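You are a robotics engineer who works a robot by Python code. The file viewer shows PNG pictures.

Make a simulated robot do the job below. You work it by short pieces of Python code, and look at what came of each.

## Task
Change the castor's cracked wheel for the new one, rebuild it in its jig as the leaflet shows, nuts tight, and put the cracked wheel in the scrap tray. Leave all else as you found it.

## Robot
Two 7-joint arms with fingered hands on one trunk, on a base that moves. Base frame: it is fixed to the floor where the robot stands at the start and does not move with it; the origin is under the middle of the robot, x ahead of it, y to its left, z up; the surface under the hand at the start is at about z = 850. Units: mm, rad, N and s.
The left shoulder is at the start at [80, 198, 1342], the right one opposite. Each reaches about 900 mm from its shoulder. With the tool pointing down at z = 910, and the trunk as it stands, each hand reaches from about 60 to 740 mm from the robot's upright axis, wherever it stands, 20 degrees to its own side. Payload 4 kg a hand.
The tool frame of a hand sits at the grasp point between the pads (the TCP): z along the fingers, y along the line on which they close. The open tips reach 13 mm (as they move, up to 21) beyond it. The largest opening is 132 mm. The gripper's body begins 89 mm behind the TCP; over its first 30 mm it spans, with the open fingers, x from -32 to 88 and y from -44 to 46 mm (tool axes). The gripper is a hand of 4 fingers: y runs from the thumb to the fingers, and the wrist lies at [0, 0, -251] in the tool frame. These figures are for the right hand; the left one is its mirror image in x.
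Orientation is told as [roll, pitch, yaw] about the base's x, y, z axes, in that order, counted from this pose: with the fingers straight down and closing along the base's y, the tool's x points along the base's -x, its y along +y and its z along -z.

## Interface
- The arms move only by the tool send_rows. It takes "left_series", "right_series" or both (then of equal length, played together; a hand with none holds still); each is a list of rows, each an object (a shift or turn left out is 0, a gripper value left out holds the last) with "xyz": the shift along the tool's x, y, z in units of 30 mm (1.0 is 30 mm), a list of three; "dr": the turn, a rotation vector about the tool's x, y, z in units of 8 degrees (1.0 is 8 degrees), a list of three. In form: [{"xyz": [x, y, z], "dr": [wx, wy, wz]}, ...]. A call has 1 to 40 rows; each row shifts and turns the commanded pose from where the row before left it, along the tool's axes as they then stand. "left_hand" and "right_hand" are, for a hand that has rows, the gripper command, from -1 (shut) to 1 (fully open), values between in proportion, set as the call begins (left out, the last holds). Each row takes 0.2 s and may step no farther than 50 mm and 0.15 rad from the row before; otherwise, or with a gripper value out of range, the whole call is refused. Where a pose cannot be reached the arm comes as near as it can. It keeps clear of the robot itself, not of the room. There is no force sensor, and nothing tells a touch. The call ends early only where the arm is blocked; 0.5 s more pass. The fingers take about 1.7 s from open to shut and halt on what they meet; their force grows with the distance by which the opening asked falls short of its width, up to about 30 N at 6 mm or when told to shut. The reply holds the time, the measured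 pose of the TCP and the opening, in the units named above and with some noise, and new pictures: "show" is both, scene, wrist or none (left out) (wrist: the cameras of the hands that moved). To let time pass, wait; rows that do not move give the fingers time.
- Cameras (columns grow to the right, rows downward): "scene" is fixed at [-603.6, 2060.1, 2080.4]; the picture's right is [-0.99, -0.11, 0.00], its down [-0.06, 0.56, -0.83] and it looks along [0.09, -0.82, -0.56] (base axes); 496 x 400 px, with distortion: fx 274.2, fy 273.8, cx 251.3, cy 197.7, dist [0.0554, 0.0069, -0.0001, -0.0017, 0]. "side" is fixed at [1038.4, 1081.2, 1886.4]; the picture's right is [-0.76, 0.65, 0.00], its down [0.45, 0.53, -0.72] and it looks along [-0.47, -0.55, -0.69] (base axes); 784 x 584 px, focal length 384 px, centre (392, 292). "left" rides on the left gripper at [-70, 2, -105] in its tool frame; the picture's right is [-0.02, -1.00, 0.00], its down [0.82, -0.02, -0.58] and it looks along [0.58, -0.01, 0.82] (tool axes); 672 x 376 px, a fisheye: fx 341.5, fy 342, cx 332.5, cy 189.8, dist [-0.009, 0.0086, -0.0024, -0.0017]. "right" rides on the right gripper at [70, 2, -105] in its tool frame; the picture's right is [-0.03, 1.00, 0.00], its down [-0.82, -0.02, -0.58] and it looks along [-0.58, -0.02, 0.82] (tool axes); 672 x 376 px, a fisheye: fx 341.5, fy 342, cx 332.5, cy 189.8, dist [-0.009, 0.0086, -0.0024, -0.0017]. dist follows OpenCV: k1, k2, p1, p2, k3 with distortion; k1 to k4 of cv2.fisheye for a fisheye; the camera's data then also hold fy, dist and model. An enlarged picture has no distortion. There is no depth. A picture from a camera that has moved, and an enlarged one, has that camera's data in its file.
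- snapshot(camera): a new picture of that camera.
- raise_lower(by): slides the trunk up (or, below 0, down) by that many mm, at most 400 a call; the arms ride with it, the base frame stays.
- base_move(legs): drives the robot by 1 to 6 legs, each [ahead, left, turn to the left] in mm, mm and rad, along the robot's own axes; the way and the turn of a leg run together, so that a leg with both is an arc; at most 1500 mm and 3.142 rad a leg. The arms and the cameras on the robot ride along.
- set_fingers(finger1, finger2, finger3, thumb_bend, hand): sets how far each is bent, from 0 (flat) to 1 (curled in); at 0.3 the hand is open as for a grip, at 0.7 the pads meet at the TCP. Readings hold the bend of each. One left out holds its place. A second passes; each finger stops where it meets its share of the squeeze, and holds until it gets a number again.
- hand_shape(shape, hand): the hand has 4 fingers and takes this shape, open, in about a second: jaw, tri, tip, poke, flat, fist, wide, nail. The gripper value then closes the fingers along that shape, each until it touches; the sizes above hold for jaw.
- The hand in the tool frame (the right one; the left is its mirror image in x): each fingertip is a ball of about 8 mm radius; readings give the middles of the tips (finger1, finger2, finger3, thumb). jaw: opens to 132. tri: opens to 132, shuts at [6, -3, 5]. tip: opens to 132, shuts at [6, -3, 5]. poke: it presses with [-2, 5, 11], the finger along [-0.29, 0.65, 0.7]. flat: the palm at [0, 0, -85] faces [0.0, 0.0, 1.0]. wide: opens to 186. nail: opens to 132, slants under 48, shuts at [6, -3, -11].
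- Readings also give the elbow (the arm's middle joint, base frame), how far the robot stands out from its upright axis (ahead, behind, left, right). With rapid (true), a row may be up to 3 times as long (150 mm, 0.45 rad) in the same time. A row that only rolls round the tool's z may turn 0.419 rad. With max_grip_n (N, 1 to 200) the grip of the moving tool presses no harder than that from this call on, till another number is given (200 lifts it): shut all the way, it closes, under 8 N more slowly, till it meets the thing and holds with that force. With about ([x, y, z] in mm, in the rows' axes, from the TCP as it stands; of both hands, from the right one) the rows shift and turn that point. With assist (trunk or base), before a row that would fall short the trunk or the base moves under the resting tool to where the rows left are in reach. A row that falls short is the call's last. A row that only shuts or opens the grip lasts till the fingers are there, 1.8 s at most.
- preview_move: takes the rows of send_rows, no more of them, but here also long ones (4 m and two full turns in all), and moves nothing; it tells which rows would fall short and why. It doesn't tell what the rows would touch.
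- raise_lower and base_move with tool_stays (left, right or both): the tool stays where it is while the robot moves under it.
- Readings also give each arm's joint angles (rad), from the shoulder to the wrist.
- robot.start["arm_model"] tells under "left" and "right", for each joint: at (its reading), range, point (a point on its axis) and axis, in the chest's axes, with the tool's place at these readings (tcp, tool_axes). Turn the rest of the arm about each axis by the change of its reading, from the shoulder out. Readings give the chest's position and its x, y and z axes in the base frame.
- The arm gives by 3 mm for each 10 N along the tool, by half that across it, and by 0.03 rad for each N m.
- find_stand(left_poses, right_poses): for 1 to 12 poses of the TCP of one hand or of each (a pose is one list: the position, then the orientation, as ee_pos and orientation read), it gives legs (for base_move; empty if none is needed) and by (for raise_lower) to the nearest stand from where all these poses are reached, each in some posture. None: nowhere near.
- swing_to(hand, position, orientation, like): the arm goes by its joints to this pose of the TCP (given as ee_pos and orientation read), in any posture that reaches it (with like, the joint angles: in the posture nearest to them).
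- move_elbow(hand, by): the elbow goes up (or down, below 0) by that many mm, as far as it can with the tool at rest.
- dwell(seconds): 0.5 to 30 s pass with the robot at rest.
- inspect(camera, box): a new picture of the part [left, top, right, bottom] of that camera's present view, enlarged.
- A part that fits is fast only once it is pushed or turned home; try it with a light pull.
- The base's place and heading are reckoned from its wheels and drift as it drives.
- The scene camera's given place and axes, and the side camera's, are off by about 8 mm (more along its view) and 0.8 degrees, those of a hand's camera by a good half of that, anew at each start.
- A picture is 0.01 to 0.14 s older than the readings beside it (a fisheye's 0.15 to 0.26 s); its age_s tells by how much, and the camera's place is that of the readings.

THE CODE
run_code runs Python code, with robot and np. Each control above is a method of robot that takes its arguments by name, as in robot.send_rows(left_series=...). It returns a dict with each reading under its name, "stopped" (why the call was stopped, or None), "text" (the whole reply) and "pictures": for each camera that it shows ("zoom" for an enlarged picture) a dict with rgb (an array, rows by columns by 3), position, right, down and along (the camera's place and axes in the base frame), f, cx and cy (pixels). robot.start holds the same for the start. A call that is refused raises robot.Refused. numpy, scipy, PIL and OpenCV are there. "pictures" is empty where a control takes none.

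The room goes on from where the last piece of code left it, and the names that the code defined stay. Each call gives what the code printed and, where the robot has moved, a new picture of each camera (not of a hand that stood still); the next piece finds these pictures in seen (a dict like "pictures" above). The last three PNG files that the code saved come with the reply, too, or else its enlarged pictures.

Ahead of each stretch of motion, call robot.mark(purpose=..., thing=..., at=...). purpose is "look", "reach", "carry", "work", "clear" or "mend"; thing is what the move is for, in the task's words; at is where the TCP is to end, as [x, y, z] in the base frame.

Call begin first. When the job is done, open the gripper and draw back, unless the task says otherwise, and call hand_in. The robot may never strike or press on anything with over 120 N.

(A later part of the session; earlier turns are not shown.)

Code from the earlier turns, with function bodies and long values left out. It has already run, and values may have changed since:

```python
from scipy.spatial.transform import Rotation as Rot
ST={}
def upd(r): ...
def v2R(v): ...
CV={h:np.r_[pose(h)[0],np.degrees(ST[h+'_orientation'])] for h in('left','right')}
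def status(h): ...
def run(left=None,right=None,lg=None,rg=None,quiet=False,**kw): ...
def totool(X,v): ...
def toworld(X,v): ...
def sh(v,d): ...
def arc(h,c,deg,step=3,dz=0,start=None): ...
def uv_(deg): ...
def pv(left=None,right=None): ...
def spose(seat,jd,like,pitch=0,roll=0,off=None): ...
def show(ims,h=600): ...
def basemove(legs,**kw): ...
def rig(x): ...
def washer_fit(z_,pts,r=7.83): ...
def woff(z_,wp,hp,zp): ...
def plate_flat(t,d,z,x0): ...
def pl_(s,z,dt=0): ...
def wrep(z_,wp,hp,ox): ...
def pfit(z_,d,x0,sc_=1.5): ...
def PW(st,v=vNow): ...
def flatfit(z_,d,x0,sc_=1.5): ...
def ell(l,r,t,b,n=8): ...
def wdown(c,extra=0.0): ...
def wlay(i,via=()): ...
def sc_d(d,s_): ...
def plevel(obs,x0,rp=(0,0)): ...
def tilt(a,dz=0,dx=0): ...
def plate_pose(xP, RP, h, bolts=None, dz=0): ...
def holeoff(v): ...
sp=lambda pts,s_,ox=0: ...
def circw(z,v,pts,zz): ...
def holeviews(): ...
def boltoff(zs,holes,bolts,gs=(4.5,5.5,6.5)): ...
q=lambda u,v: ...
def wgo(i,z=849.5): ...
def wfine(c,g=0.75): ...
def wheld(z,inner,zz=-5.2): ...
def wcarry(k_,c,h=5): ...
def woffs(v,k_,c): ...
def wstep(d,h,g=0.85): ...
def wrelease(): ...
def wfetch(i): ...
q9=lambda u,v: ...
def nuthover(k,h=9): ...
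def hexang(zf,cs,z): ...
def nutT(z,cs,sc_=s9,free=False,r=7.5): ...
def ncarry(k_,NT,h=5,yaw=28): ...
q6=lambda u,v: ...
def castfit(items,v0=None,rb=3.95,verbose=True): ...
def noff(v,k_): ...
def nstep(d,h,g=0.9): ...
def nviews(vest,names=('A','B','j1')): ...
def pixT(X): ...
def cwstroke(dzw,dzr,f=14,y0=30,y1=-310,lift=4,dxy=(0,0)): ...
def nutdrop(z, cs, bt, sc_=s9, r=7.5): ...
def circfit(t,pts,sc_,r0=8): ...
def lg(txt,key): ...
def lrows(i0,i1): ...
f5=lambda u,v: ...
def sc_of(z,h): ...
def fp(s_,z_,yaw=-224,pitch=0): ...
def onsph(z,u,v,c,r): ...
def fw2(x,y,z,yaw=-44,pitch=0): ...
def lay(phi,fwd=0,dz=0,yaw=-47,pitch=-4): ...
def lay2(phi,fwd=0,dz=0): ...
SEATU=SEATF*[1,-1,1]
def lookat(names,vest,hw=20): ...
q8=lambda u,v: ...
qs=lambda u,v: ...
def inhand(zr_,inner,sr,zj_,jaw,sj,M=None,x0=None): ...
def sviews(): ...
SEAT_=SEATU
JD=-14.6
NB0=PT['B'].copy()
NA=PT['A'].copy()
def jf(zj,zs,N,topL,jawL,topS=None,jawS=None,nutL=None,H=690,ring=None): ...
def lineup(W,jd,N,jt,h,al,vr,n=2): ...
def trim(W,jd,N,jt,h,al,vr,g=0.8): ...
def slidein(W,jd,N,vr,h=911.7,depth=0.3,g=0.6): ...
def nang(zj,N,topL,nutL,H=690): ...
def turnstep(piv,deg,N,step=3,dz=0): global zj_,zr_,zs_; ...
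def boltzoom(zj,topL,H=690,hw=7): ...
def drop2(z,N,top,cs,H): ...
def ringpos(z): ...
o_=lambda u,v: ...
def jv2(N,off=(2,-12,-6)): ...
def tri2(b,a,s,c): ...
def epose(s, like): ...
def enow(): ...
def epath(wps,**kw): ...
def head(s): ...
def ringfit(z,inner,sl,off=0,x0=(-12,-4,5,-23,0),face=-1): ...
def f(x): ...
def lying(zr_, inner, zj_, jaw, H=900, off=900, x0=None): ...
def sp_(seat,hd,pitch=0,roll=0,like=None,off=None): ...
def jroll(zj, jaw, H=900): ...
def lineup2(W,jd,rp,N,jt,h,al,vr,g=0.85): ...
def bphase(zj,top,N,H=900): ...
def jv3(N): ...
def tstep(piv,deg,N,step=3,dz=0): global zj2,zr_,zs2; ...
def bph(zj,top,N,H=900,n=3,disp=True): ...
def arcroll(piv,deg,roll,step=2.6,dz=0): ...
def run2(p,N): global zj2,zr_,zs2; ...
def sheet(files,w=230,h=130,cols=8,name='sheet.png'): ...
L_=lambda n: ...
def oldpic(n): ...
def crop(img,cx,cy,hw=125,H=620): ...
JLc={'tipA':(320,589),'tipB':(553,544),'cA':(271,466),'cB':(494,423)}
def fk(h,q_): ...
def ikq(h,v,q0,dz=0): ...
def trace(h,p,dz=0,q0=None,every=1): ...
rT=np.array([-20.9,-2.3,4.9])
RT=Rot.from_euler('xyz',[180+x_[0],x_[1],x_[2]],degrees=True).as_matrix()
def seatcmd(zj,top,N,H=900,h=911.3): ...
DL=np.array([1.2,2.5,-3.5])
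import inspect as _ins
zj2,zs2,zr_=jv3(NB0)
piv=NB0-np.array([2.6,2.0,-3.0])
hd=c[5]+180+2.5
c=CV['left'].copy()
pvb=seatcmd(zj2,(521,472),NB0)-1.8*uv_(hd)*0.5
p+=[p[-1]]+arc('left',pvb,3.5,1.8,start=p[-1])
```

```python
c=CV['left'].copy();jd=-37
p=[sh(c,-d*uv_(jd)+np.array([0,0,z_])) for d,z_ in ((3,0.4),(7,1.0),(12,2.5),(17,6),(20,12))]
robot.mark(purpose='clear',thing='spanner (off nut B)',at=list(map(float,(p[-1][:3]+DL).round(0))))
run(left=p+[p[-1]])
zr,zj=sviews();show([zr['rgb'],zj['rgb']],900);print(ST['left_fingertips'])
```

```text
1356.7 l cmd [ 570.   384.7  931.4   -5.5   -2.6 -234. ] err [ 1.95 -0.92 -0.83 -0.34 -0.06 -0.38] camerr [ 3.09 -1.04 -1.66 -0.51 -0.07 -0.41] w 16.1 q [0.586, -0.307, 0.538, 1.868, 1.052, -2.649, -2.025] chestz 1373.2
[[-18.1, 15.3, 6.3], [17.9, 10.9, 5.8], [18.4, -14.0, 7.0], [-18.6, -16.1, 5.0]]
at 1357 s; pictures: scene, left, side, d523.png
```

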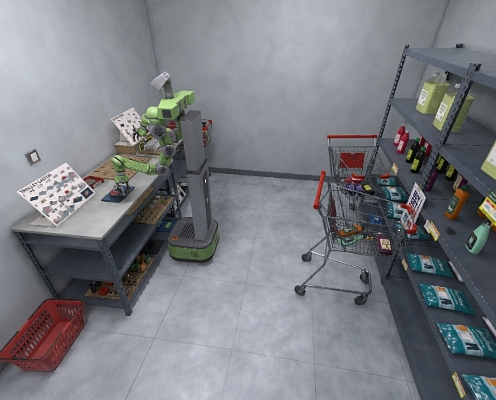

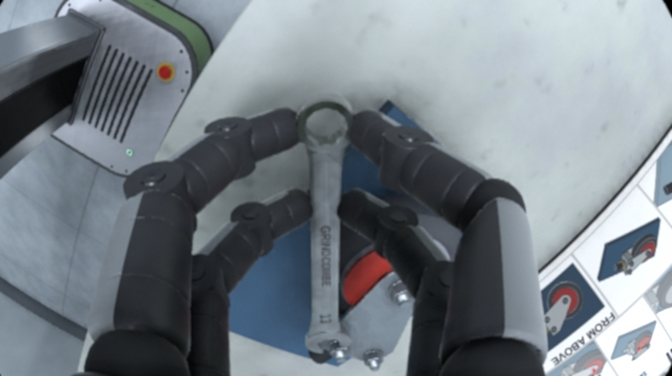

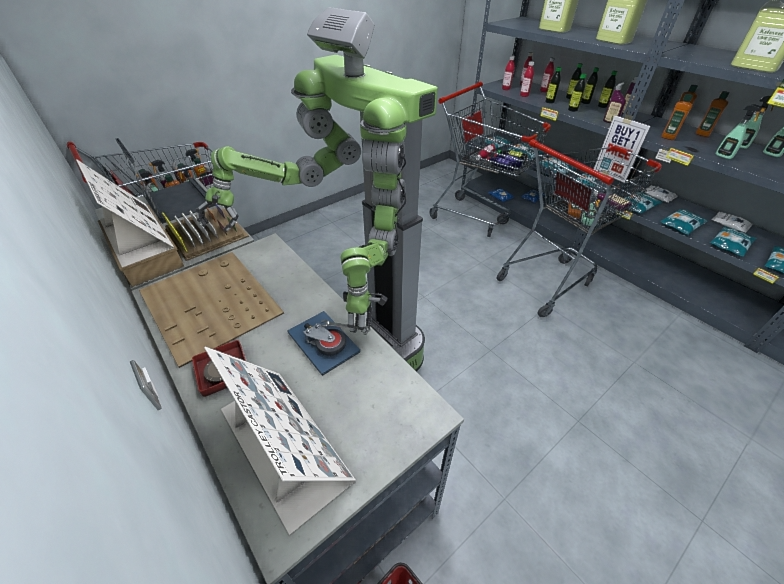

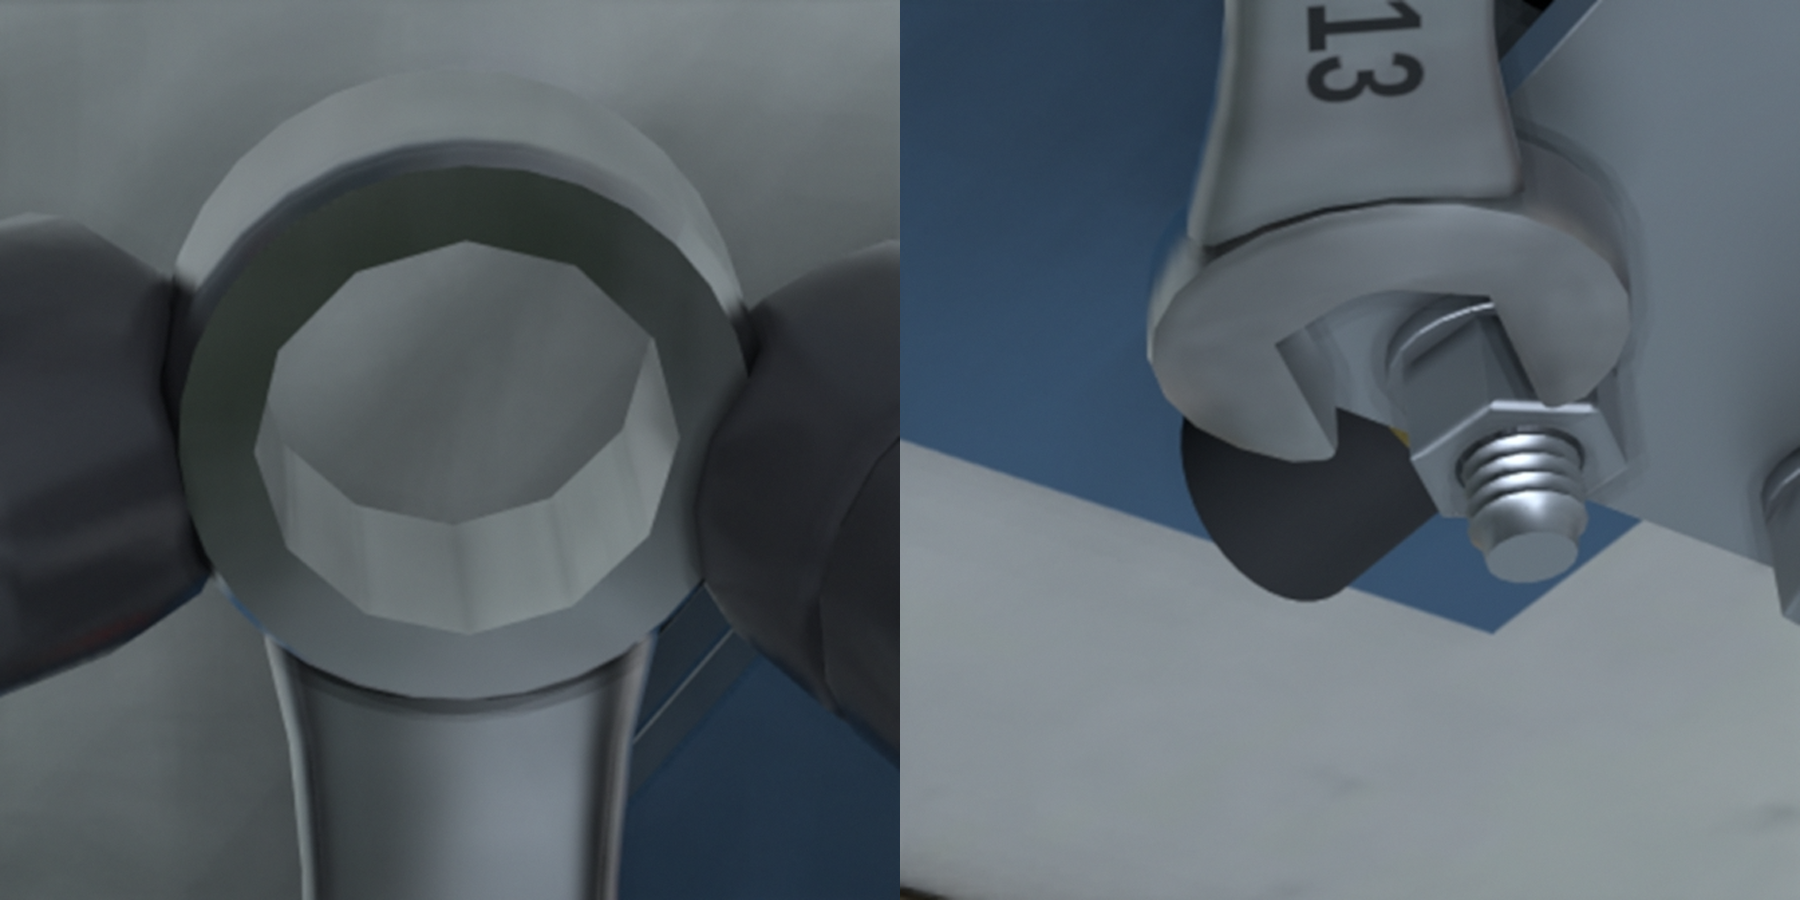

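```python
print(JLc)
inner=[(466,241),(576,266),(654,339),(679,437),(649,537),(572,605),(468,633),(365,610),(287,546),(255,451),(278,351),(357,272)]
jaw={'tipA':(1552-900,406),'tipB':(1333-900,457),'cA':(1492-900,296),'cB':(1276-900,343)}
rT_old,RT_old=rT.copy(),RT.copy()
a_,R_=inhand(zr,inner,900/672,zj,jaw,900/672)
print(rT_old, Rot.from_matrix(RT_old).as_euler('xyz',degrees=True), SEAT_, SEATU)
```

```text
{'tipA': (320, 589), 'tipB': (553, 544), 'cA': (271, 466), 'cB': (494, 423)}
ring mid [-22.71  -2.24   2.31] roll,pitch,yaw [12.59 -1.27 -0.93] seat [128.41  -6.64   5.22] handle@front [14.3 -2.8  3.1] res 51.3
[-20.9  -2.3   4.9] [172.936   2.447   0.601] [151.2   2.    0. ] [151.2   2.    0. ]
at 1357 s; pictures: none, as the robot has not moved
```

```python
jaw={'tipB':(1552-900,406),'tipA':(1333-900,457),'cB':(1492-900,296),'cA':(1276-900,343)}
a_,R_=inhand(zr,inner,900/672,zj,jaw,900/672)
```

```text
ring mid [-21.01  -1.11   5.8 ] roll,pitch,yaw [-4.71 -0.09 -0.9 ] seat [130.14  -5.47   6.2 ] handle@front [16.  -1.7  5.9] res 2.3
at 1357 s; pictures: none, as the robot has not moved
```

```python
rT,RT=a_.copy(),R_.copy()
c=CV['left'].copy();DL=np.array([2.0,1.5,-2.8])
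s0=toworld(rT+RT@SEAT_,c)+DL;print('seat now',s0.round(1))
jdA=57.0
s1=np.r_[(NA-24*uv_(jdA))[:2],914.5]
j0=c[5]+194.6+0.9
rp0=Rot.from_matrix(v2R(c)@RT).as_euler('xyz',degrees=True);print(rp0,j0)
j0=rp0[2]-JD
p=[];like=c;n=16
for i in range(1,n+1):
    t=i/n;e=t*t*(3-2*t)
    s=s0+(s1-s0)*e;s[0]-=4*np.sin(np.pi*e);s[2]=s0[2]+(s1[2]-s0[2])*max(0,(e-0.5)*2)+1.0*np.sin(np.pi*e)
    like=spose(s,j0+(jdA-j0)*e,like,pitch=rp0[1]*(1-e),roll=rp0[0]*(1-e));p.append(like)
print(np.round(p[0],1),np.round(p[-1],1));print(np.round([np.abs(p[i+1]-p[i]).max() for i in range(n-1)],1))
pv(left=p)
```

```text
seat now [653.2 284.8 917.1]
[  0.835   2.575 -53.121] -38.525455368352205
[ 568.   383.6  931.4   -5.5   -2.5 -233. ] [ 557.9  227.1  923.    -4.7    0.  -138.5]
[ 5.6  8.1  9.6 11.1 13.6 15.6 16.8 17.  16.2 14.5 12.2  9.5  7.1  5.   1.8]
every row is in reach
at 1357 s; pictures: scene, side
```

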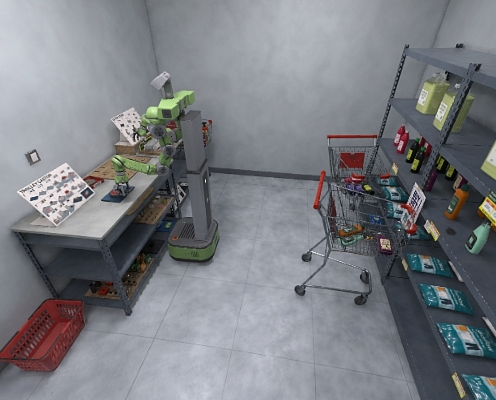

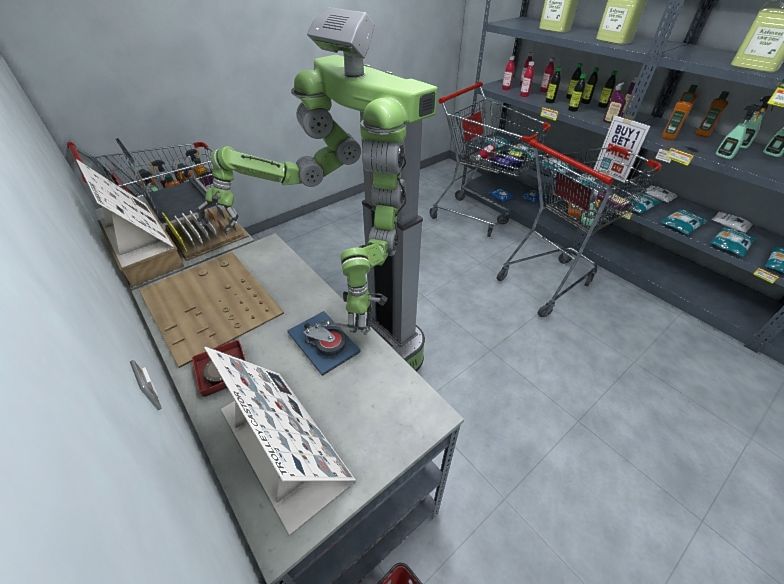

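```python
p=[];like=c;n=20
for i in range(1,n+1):
    t=i/n;e=t*t*(3-2*t)
    s=s0+(s1-s0)*e;s[0]-=4*np.sin(np.pi*e);s[2]=s0[2]+(s1[2]-s0[2])*max(0,(e-0.5)*2)+1.0*np.sin(np.pi*e)
    like=spose(s,j0+(jdA-j0)*e,like,pitch=rp0[1]*(1-e),roll=rp0[0]*(1-e));p.append(like)
robot.mark(purpose='reach',thing='nut A (with the spanner)',at=list(map(float,(p[-1][:3]+DL).round(0))))
run(left=p+[p[-1]]*2)
zj2,zs2=jv2(NA,off=(-6,-8,-6))
```

```text
!! stopped in row 15 (left hand): the arm was blocked (arm near the robot's body); the commanded pose is now the measured one []
1360.0 l cmd [ 526.1  266.5  925.1   -5.2   -0.6 -164. ] err [0. 0. 0. 0. 0. 0.] camerr [ 3.02  0.86 -1.16  0.02 -0.08  0.14] w 16.2 q [0.232, -0.707, 0.819, 1.885, 1.044, -2.69, -0.419] chestz 1372.6
[[-18.1, 15.3, 6.3], [17.9, 10.9, 5.8], [18.4, -14.0, 7.0], [-17.2, -16.8, 5.4]]
at 1360 s; pictures: scene, left, side, d524.png, d525.png
```

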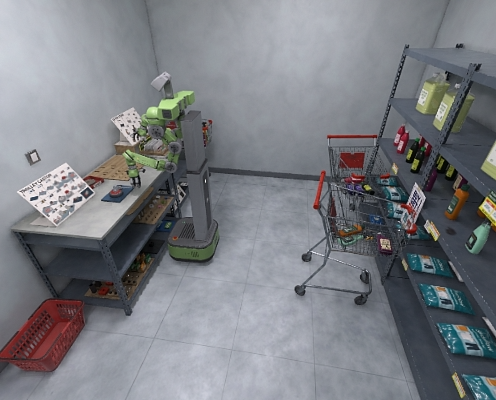

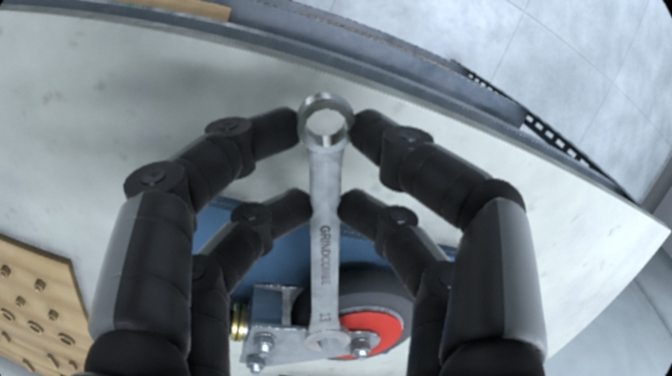

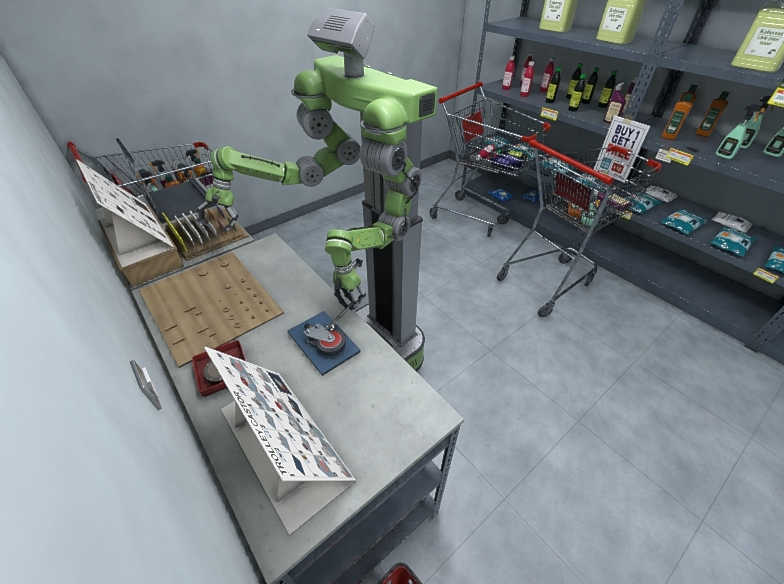

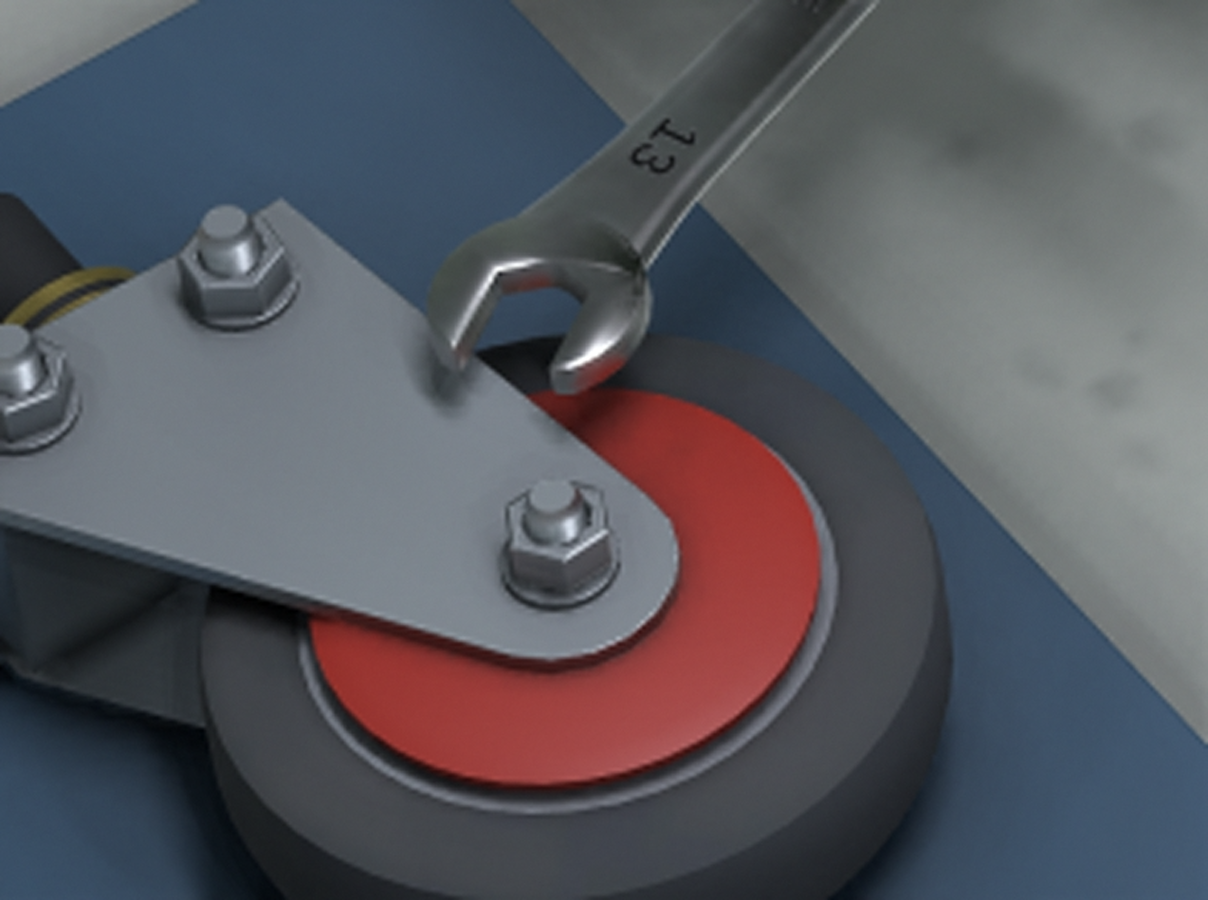

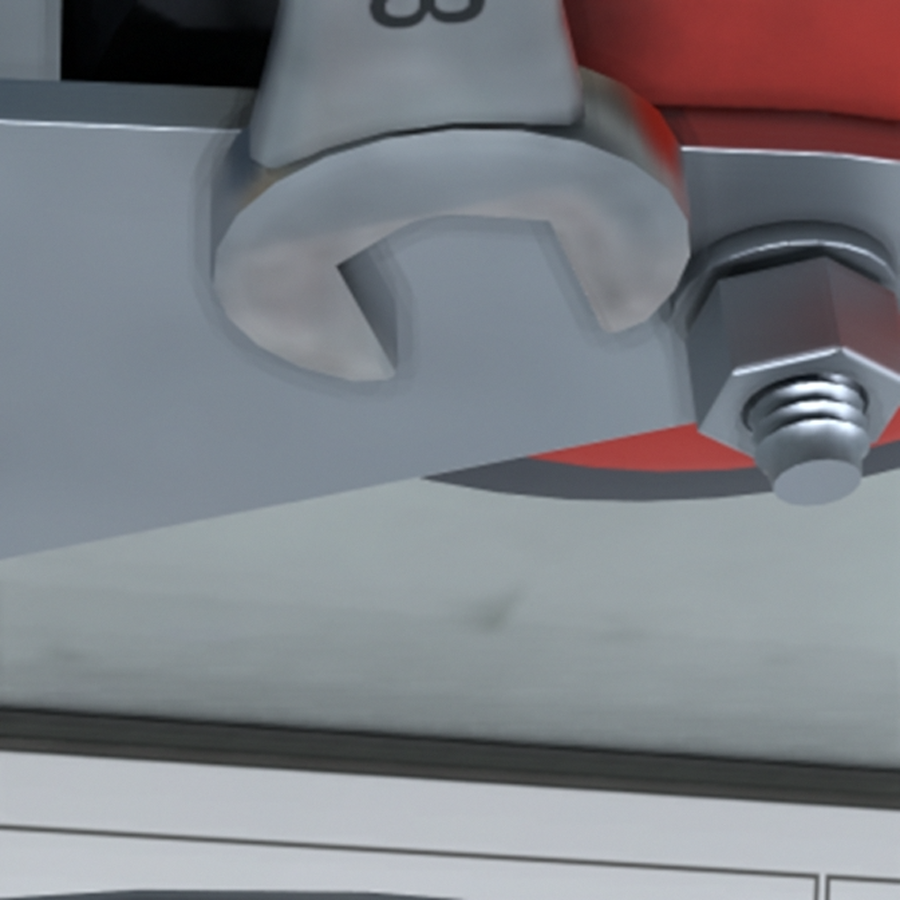

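```python
print([(round(j['range'][0],2),round(j['range'][1],2)) for j in robot.start['arm_model']['left']['joints']] if 'joints' in robot.start['arm_model']['left'] else robot.start['arm_model']['left'].keys())
robot.mark(purpose='mend',thing='left elbow (away from the trunk)',at=list(map(float,(CV['left'][:3]).round(0))))
r=upd(robot.move_elbow(hand='left',by=30));print(r['text'][:300]);print(status('left'),ST['left_elbow'])
```

```text
dict_keys(['at', 'range', 'point', 'axis', 'slides', 'tcp', 'tool_axes'])
time_s: 1360.5
left_ee_pos: [526.3, 266.4, 925.0]
left_orientation: [-0.09, -0.011, -2.862]
left_grip_width: 16.2
left_shape: fingers
left_bend: [0.66, 0.68, 0.66, 0.65]
left_fingertips: [[-18.1, 15.3, 6.3], [17.9, 10.9, 5.8], [18.4, -14.0, 7.0], [-17.2, -16.8, 5.4]]
left_joint angles: [0.232, -0.70
l cmd [ 526.1  266.5  925.1   -5.2   -0.6 -164. ] err [ 0.2 -0.1 -0.1  0.   0.   0. ] camerr [ 3.28  0.75 -1.28  0.01 -0.1   0.12] w 16.2 q [0.232, -0.707, 0.819, 1.883, 1.044, -2.69, -0.419] chestz 1372.6 [249.3, 181.8, 1085.1]
at 1360 s; pictures: scene, side
```

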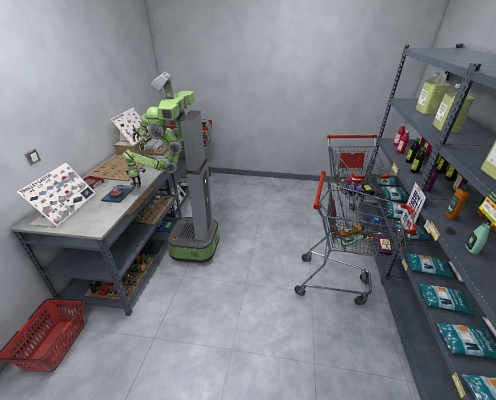

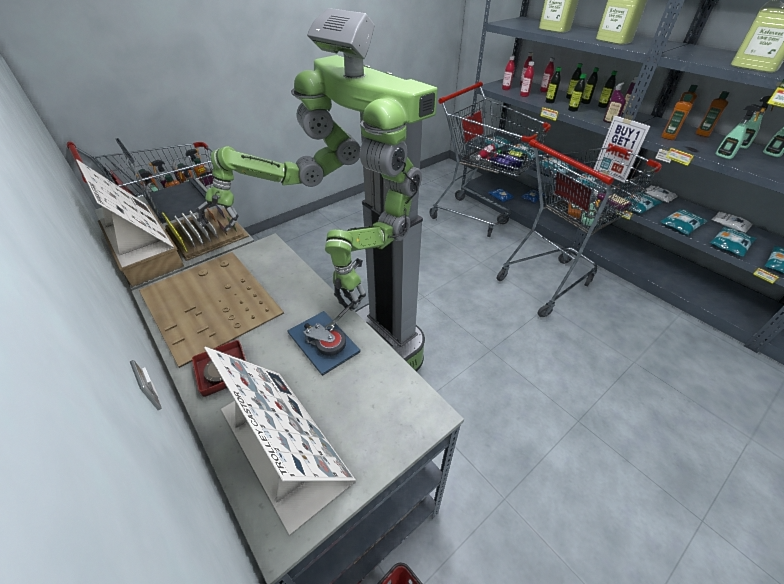

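```python
print(r['text'][300:]);print(robot.start['arm_model']['left']['range'])
trace('left',p[13:]);
```

```text
7, 0.819, 1.883, 1.044, -2.69, -0.419]
left_elbow: [249.3, 181.8, 1085.1]
left hand out of reach, approached as far as the arm can: row 1
right_ee_pos: [741.0, -289.1, 1059.7]
right_orientation: [0.371, 0.315, -2.105]
right_grip_width: 61.3
right_shape: nail
right_bend: [0.52, 0.52, 0.52, 0.4]
right_fingertips: [[18.5, 38.4, -1.6], [-18.0, 38.7, -2.0], [-18.1, -39.2, -2.0], [18.8, -39.2, -1.5]]
right_joint angles: [0.298, -0.703, 1.681, 1.052, 0.826, -1.934, 0.965]
right_elbow: [348.3, -216.7, 1179.9]
trunk travel left (down, up): [-783.0, 57.0]
robot x, y, heading: [223.8, -7.2, -0.011]
stands out: [578.0, 275.0, 329.0, 356.0]
chest position: [223.2, -5.0, 1372.6]
chest axes: [[1.0, -0.0042, -0.0011], [0.0042, 1.0, 0.0001], [0.0011, -0.0001, 1.0]]
[[-1.8675, 1.8675], [-1.15192, 2.16421], [-0.45379, 1.65806], [0.03491, 2.56563], [-2.86234, 2.86234], [-2.86234, 2.86234], [-3.00197, 3.00197]]
[ 529.  258. -159.] [ 0.2  -1.14  1.61  1.58  1.2  -2.86 -0.15] e 0.0 elbow [ 256.  183. 1071.]
[ 536.  249. -153.] [ 0.16 -1.13  1.63  1.54  1.21 -2.86 -0.01] e 0.0 elbow [ 261.  185. 1072.]
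[ 542.  241. -148.] [ 0.13 -1.11  1.64  1.49  1.21 -2.86  0.11] e 0.0 elbow [ 266.  187. 1074.]
[ 548.  235. -144.] [ 0.11 -1.09  1.66  1.46  1.22 -2.86  0.21] e 0.0 elbow [ 272.  189. 1075.]
[ 553.  231. -141.] [ 0.09 -1.07  1.66  1.43  1.22 -2.86  0.28] e 0.5 elbow [ 276.  190. 1074.]
[ 557.  228. -139.] [ 0.08 -1.06  1.66  1.42  1.22 -2.86  0.33] e 0.8 elbow [ 279.  190. 1074.]
[ 558.  227. -139.] [ 0.08 -1.05  1.66  1.41  1.22 -2.86  0.34] e 0.9 elbow [ 281.  190. 1074.]
at 1360 s; pictures: none, as the robot has not moved
```

```python
robot.mark(purpose='reach',thing='nut A (room for the left arm)',at=list(map(float,(CV['left'][:3]).round(0))))
basemove([[-25,-50,0]],tool_stays='left')
print(ST['left_elbow'],ST['left_fingertips'])
zj2,zs2=jv2(NA,off=(-6,-8,-6))
```

```text
1362.7 None [223.8    -7.2    -0.011] [197.    -57.2    -0.005]
l cmd [ 526.1  266.5  925.1   -5.2   -0.6 -164. ] err [-1.8  -0.4  -1.6   0.    0.    0.11] camerr [ 0.69 -1.01 -1.    0.06 -0.1   0.15] w 16.2 q [0.387, -0.564, 0.819, 1.765, 1.063, -2.714, -0.555] chestz 1369.9
r cmd [ 714.9 -336.9 1058.    21.2   17.9  239.7] err [-0.19 -2.6   0.8   0.1   0.19 -0.21] camerr [-1.09 -3.43  1.51 -0.03  0.18 -0.36] w 61.3 q [0.298, -0.689, 1.663, 1.072, 0.838, -1.955, 0.979] chestz 1369.9
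[264.2, 135.0, 1074.9] [[-18.1, 15.3, 6.3], [17.9, 10.9, 5.8], [18.4, -14.0, 7.0], [-17.2, -16.8, 5.4]]
[[-18.1, 15.3, 6.3], [17.9, 10.9, 5.8], [18.4, -14.0, 7.0], [-17.2, -16.8, 5.4]]
at 1363 s; pictures: scene, right, side, d526.png, d527.png
```

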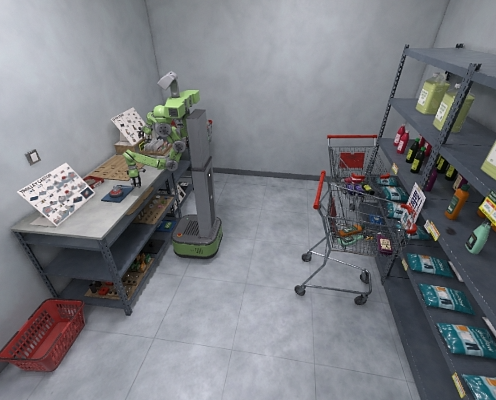

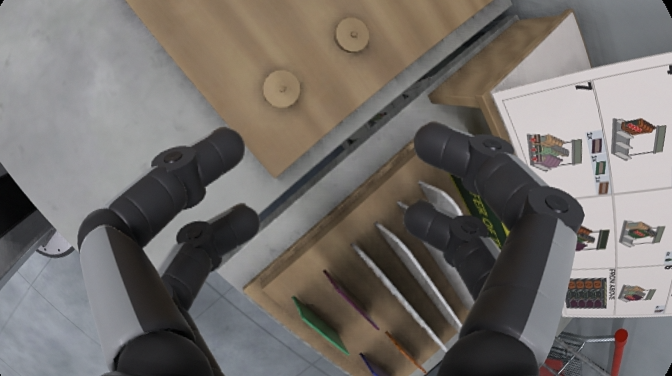

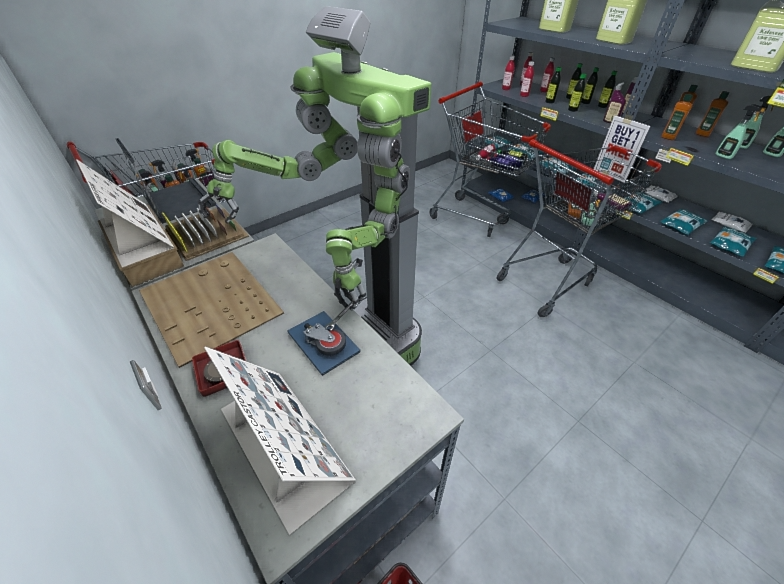

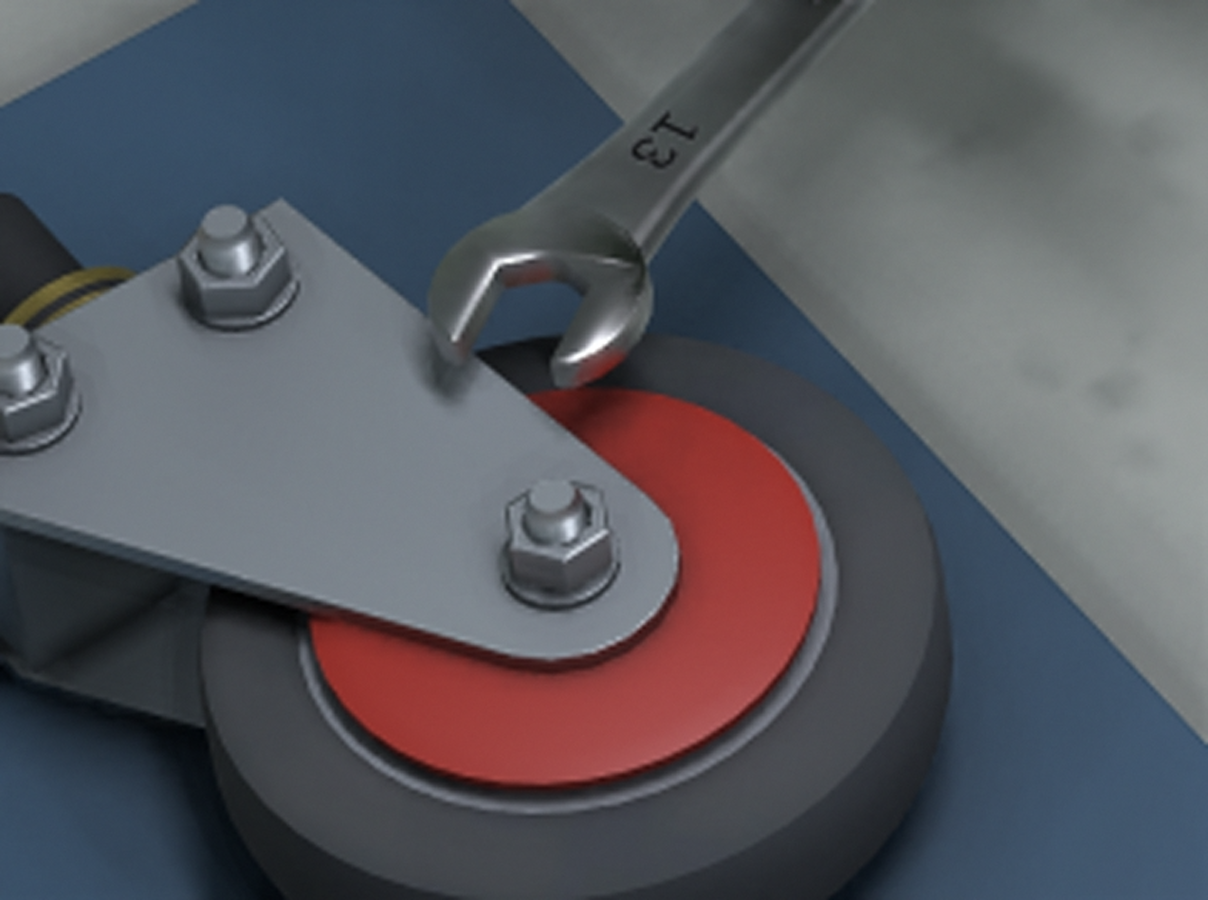

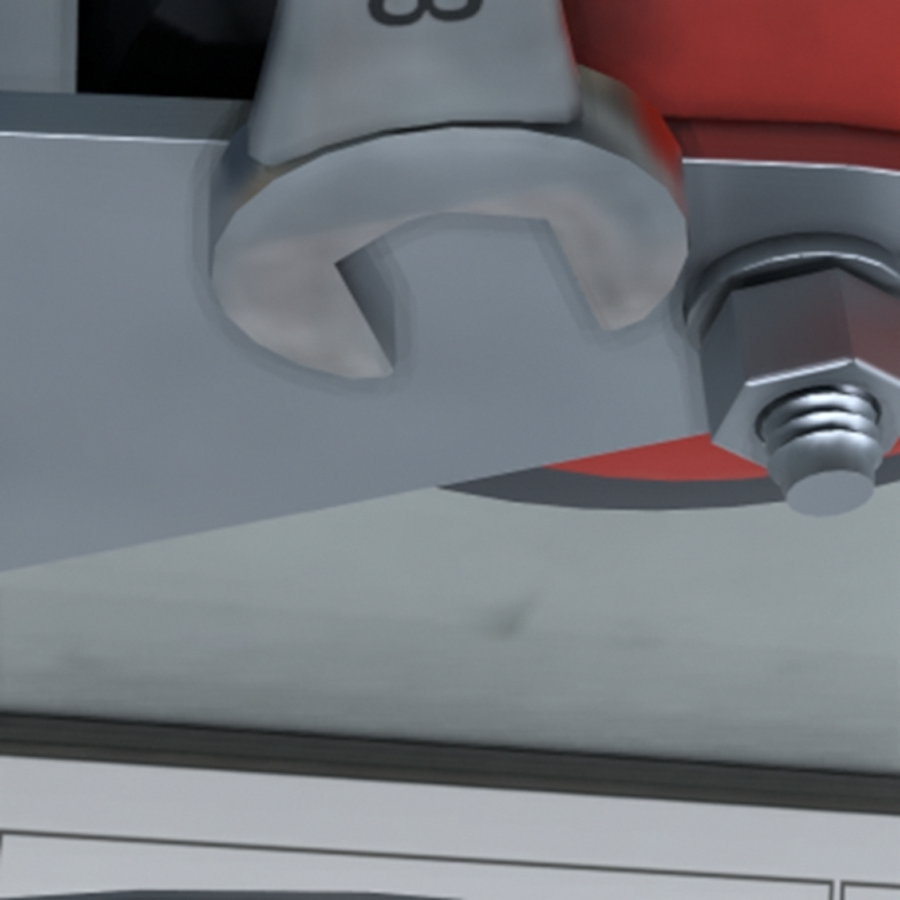

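```python
JLc={'tipA':(391,374),'tipB':(608,330),'cA':(335,263),'cB':(546,217)}
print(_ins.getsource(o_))
print(zs2['rgb'].shape)
W,jd_,vr=jf(zj2,zs2,NA,(831,493),JLc,o_((552,496)),{'tipA':o_((451,346)),'tipB':o_((556,361)),'cA':o_((500,262))},[(747,383),(855,361),(713,440)],H=900)
```

```text
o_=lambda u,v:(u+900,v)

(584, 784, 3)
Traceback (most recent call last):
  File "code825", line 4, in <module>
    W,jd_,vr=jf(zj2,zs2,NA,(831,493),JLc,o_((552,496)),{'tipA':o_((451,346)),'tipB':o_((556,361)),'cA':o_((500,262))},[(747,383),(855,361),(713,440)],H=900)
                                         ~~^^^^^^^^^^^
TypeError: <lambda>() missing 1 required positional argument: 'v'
at 1363 s; pictures: none, as the robot has not moved
```

```python
W,jd_,vr=jf(zj2,zs2,NA,(831,493),JLc,o_(552,496),{'tipA':o_(451,346),'tipB':o_(556,361),'cA':o_(500,262)},[(747,383),(855,361),(713,440)],H=900)
x_=jroll(zj2,JLc)
```

```text
anchor side [-0.   0.1 -0.1]
hand d [-1.8 -0.4 -1.2] spanner rpy [ 0.3  1.4 17. ] res 3.7
seat [647.9 307.6 915.1] jd 31.6 along -32.5 lat -17.4
nut (np.float64(915.09), np.float64(1.4), np.float64(1.0))
in hand roll,pitch,yaw [-5.37 -0.71 -0.66  0.29] res 2.7
at 1363 s; pictures: none, as the robot has not moved
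```

```python
DL=np.array([-1.0,0.0,-1.5])
c=CV['left'].copy();vv=lineup2(W,jd_,(0.3,1.4),NA,61.0,913.0,-21.5,vr,g=1.0)[-1]
off=vr[:3]-c[:3];St=totool(W-off,c)
p=[];n=9
for i in range(1,n+1):
    t=i/n;e=t*t*(3-2*t);v=c+(vv-c)*e
    s=toworld(St,c)+(toworld(St,vv)-toworld(St,c))*e
    v[:3]=s-v2R(v)@St;p.append(v)
print(np.round(p[-1],1))
if pv(left=p):
    robot.mark(purpose='reach',thing='nut A (with the spanner)',at=list(map(float,(p[-1][:3]+DL).round(0))))
    run(left=p+[p[-1]]*2);print(ST['left_elbow'])
    zj2,zs2=jv2(NA,off=(-6,-8,-6))
```

```text
[ 570.4  224.1  919.9   -4.9    0.8 -134.6]
every row is in reach
1365.0 l cmd [ 570.4  224.1  919.9   -4.9    0.8 -134.6] err [-1.17 -0.62 -1.67  0.41  0.03  0.06] camerr [ 0.38  1.04 -2.6   0.36 -0.13  0.1 ] w 16.2 q [0.218, -0.585, 1.037, 1.482, 0.969, -2.578, 0.024] chestz 1370.1
[286.8, 145.3, 1093.5]
[[-18.1, 15.3, 6.3], [17.9, 10.9, 5.8], [18.4, -14.0, 7.0], [-17.2, -16.8, 5.4]]
at 1365 s; pictures: scene, left, side, d528.png, d529.png
```

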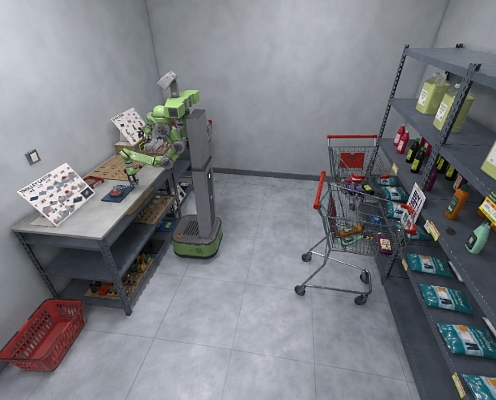

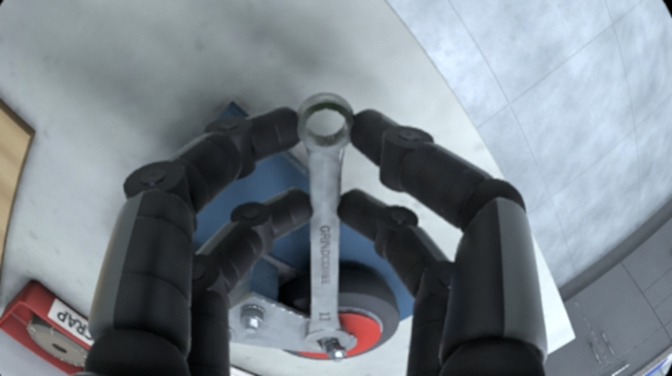

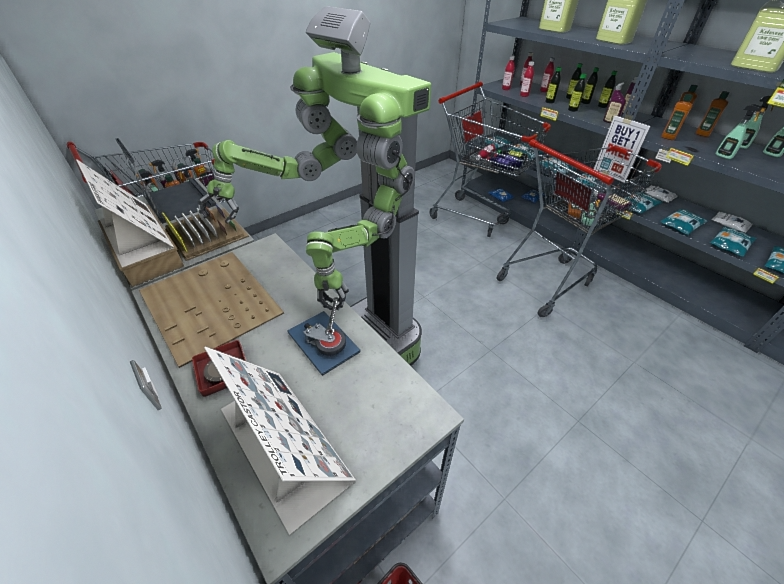

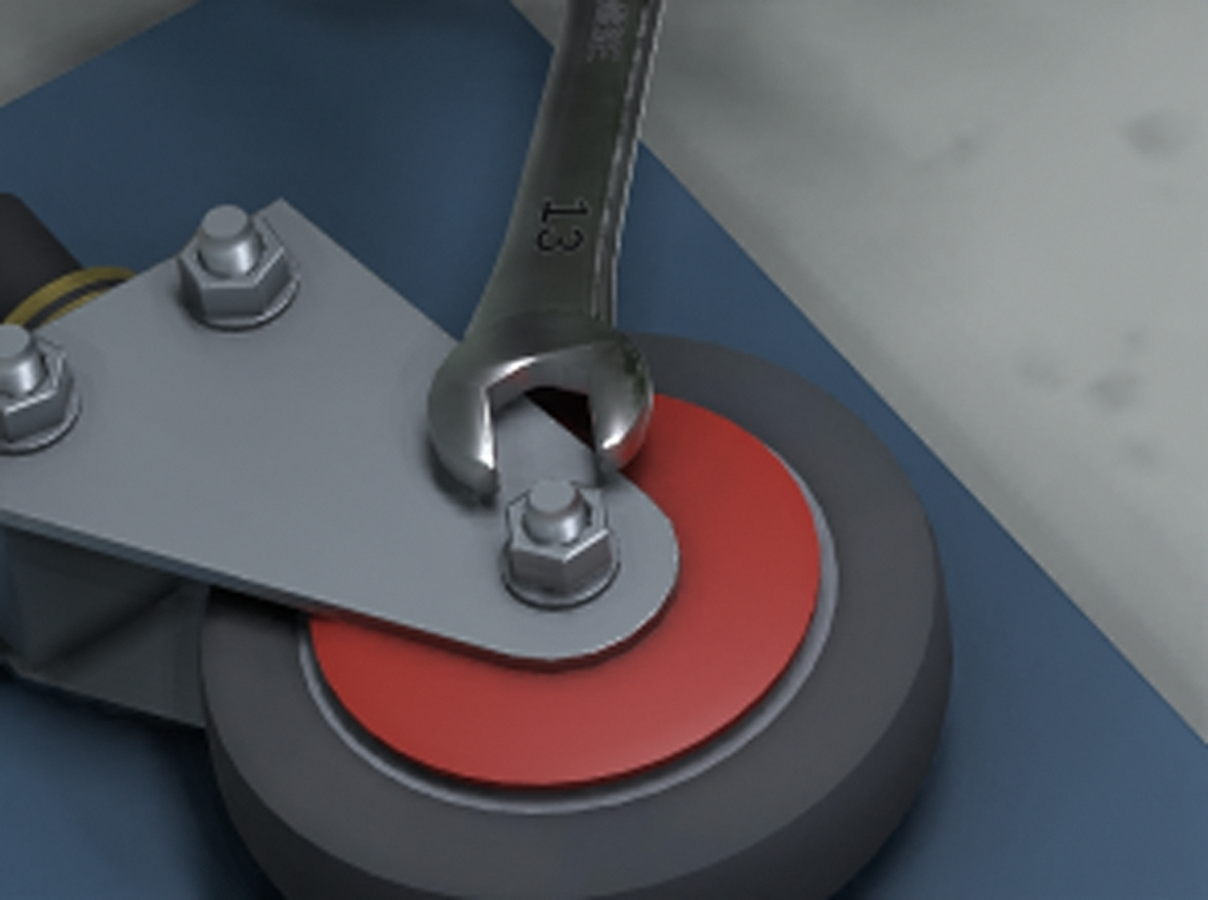

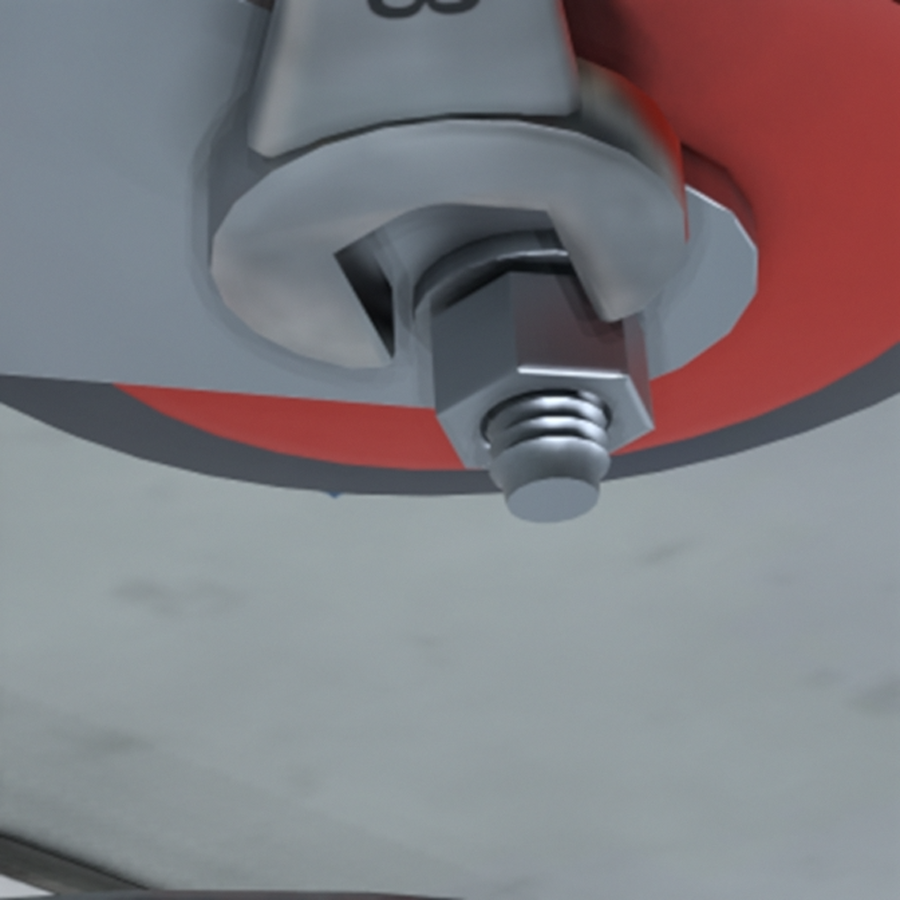

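```python
JLc={'tipA':(390,363),'tipB':(608,321),'cA':(334,254),'cB':(546,209)}
top=(551,499);cs=[(520,369),(628,374),(653,428),(437,416)]
W,jd_,vr=jf(zj2,zs2,NA,top,JLc,o_(552,496),{'tipA':o_(492,468),'tipB':o_(598,444),'cA':o_(486,388)},cs,H=900)
drop2(zj2,NA,top,cs,900);phA0=bph(zj2,top,NA)
```

```text
anchor side [-0.   0.1 -0.1]
hand d [-1.2 -0.3 -1.7] spanner rpy [-0.2  0.2 46.3] res 4.1
seat [656.7 320.7 911.9] jd 60.9 along -21.1 lat -0.6
nut (np.float64(915.14), np.float64(0.9), np.float64(1.6))
drop 4.89 ang 0.5 range 246.1 242.9 res 1.6
bolt phase (np.float64(0.25), np.float64(5.9), array([242., 233.]))
at 1365 s; pictures: d530.png
```

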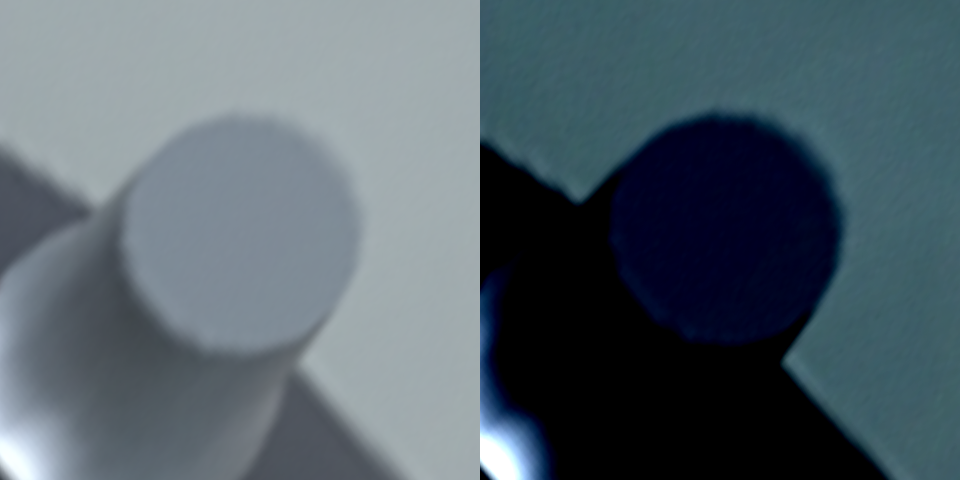

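```python
p=slidein(W,jd_,NA,vr,h=913.0,depth=0.0,g=0.9)
robot.mark(purpose='reach',thing='nut A (slide the spanner on)',at=list(map(float,(p[-1][:3]+DL).round(0))))
run2(p,NA)
```

```text
1366.7 l cmd [ 580.2  242.8  920.9   -4.9    0.8 -134.6] err [-0.66 -1.23 -1.8   0.01  0.08  0.06] camerr [-0.04 -0.09 -1.64  0.05  0.21  0.15] w 16.2 q [0.262, -0.525, 1.023, 1.442, 0.96, -2.58, -0.021] chestz 1370.1
[[-18.1, 15.3, 6.3], [17.9, 10.9, 5.8], [18.4, -14.0, 7.0], [-17.2, -16.8, 5.4]]
at 1367 s; pictures: scene, left, side, d531.png, d532.png
```

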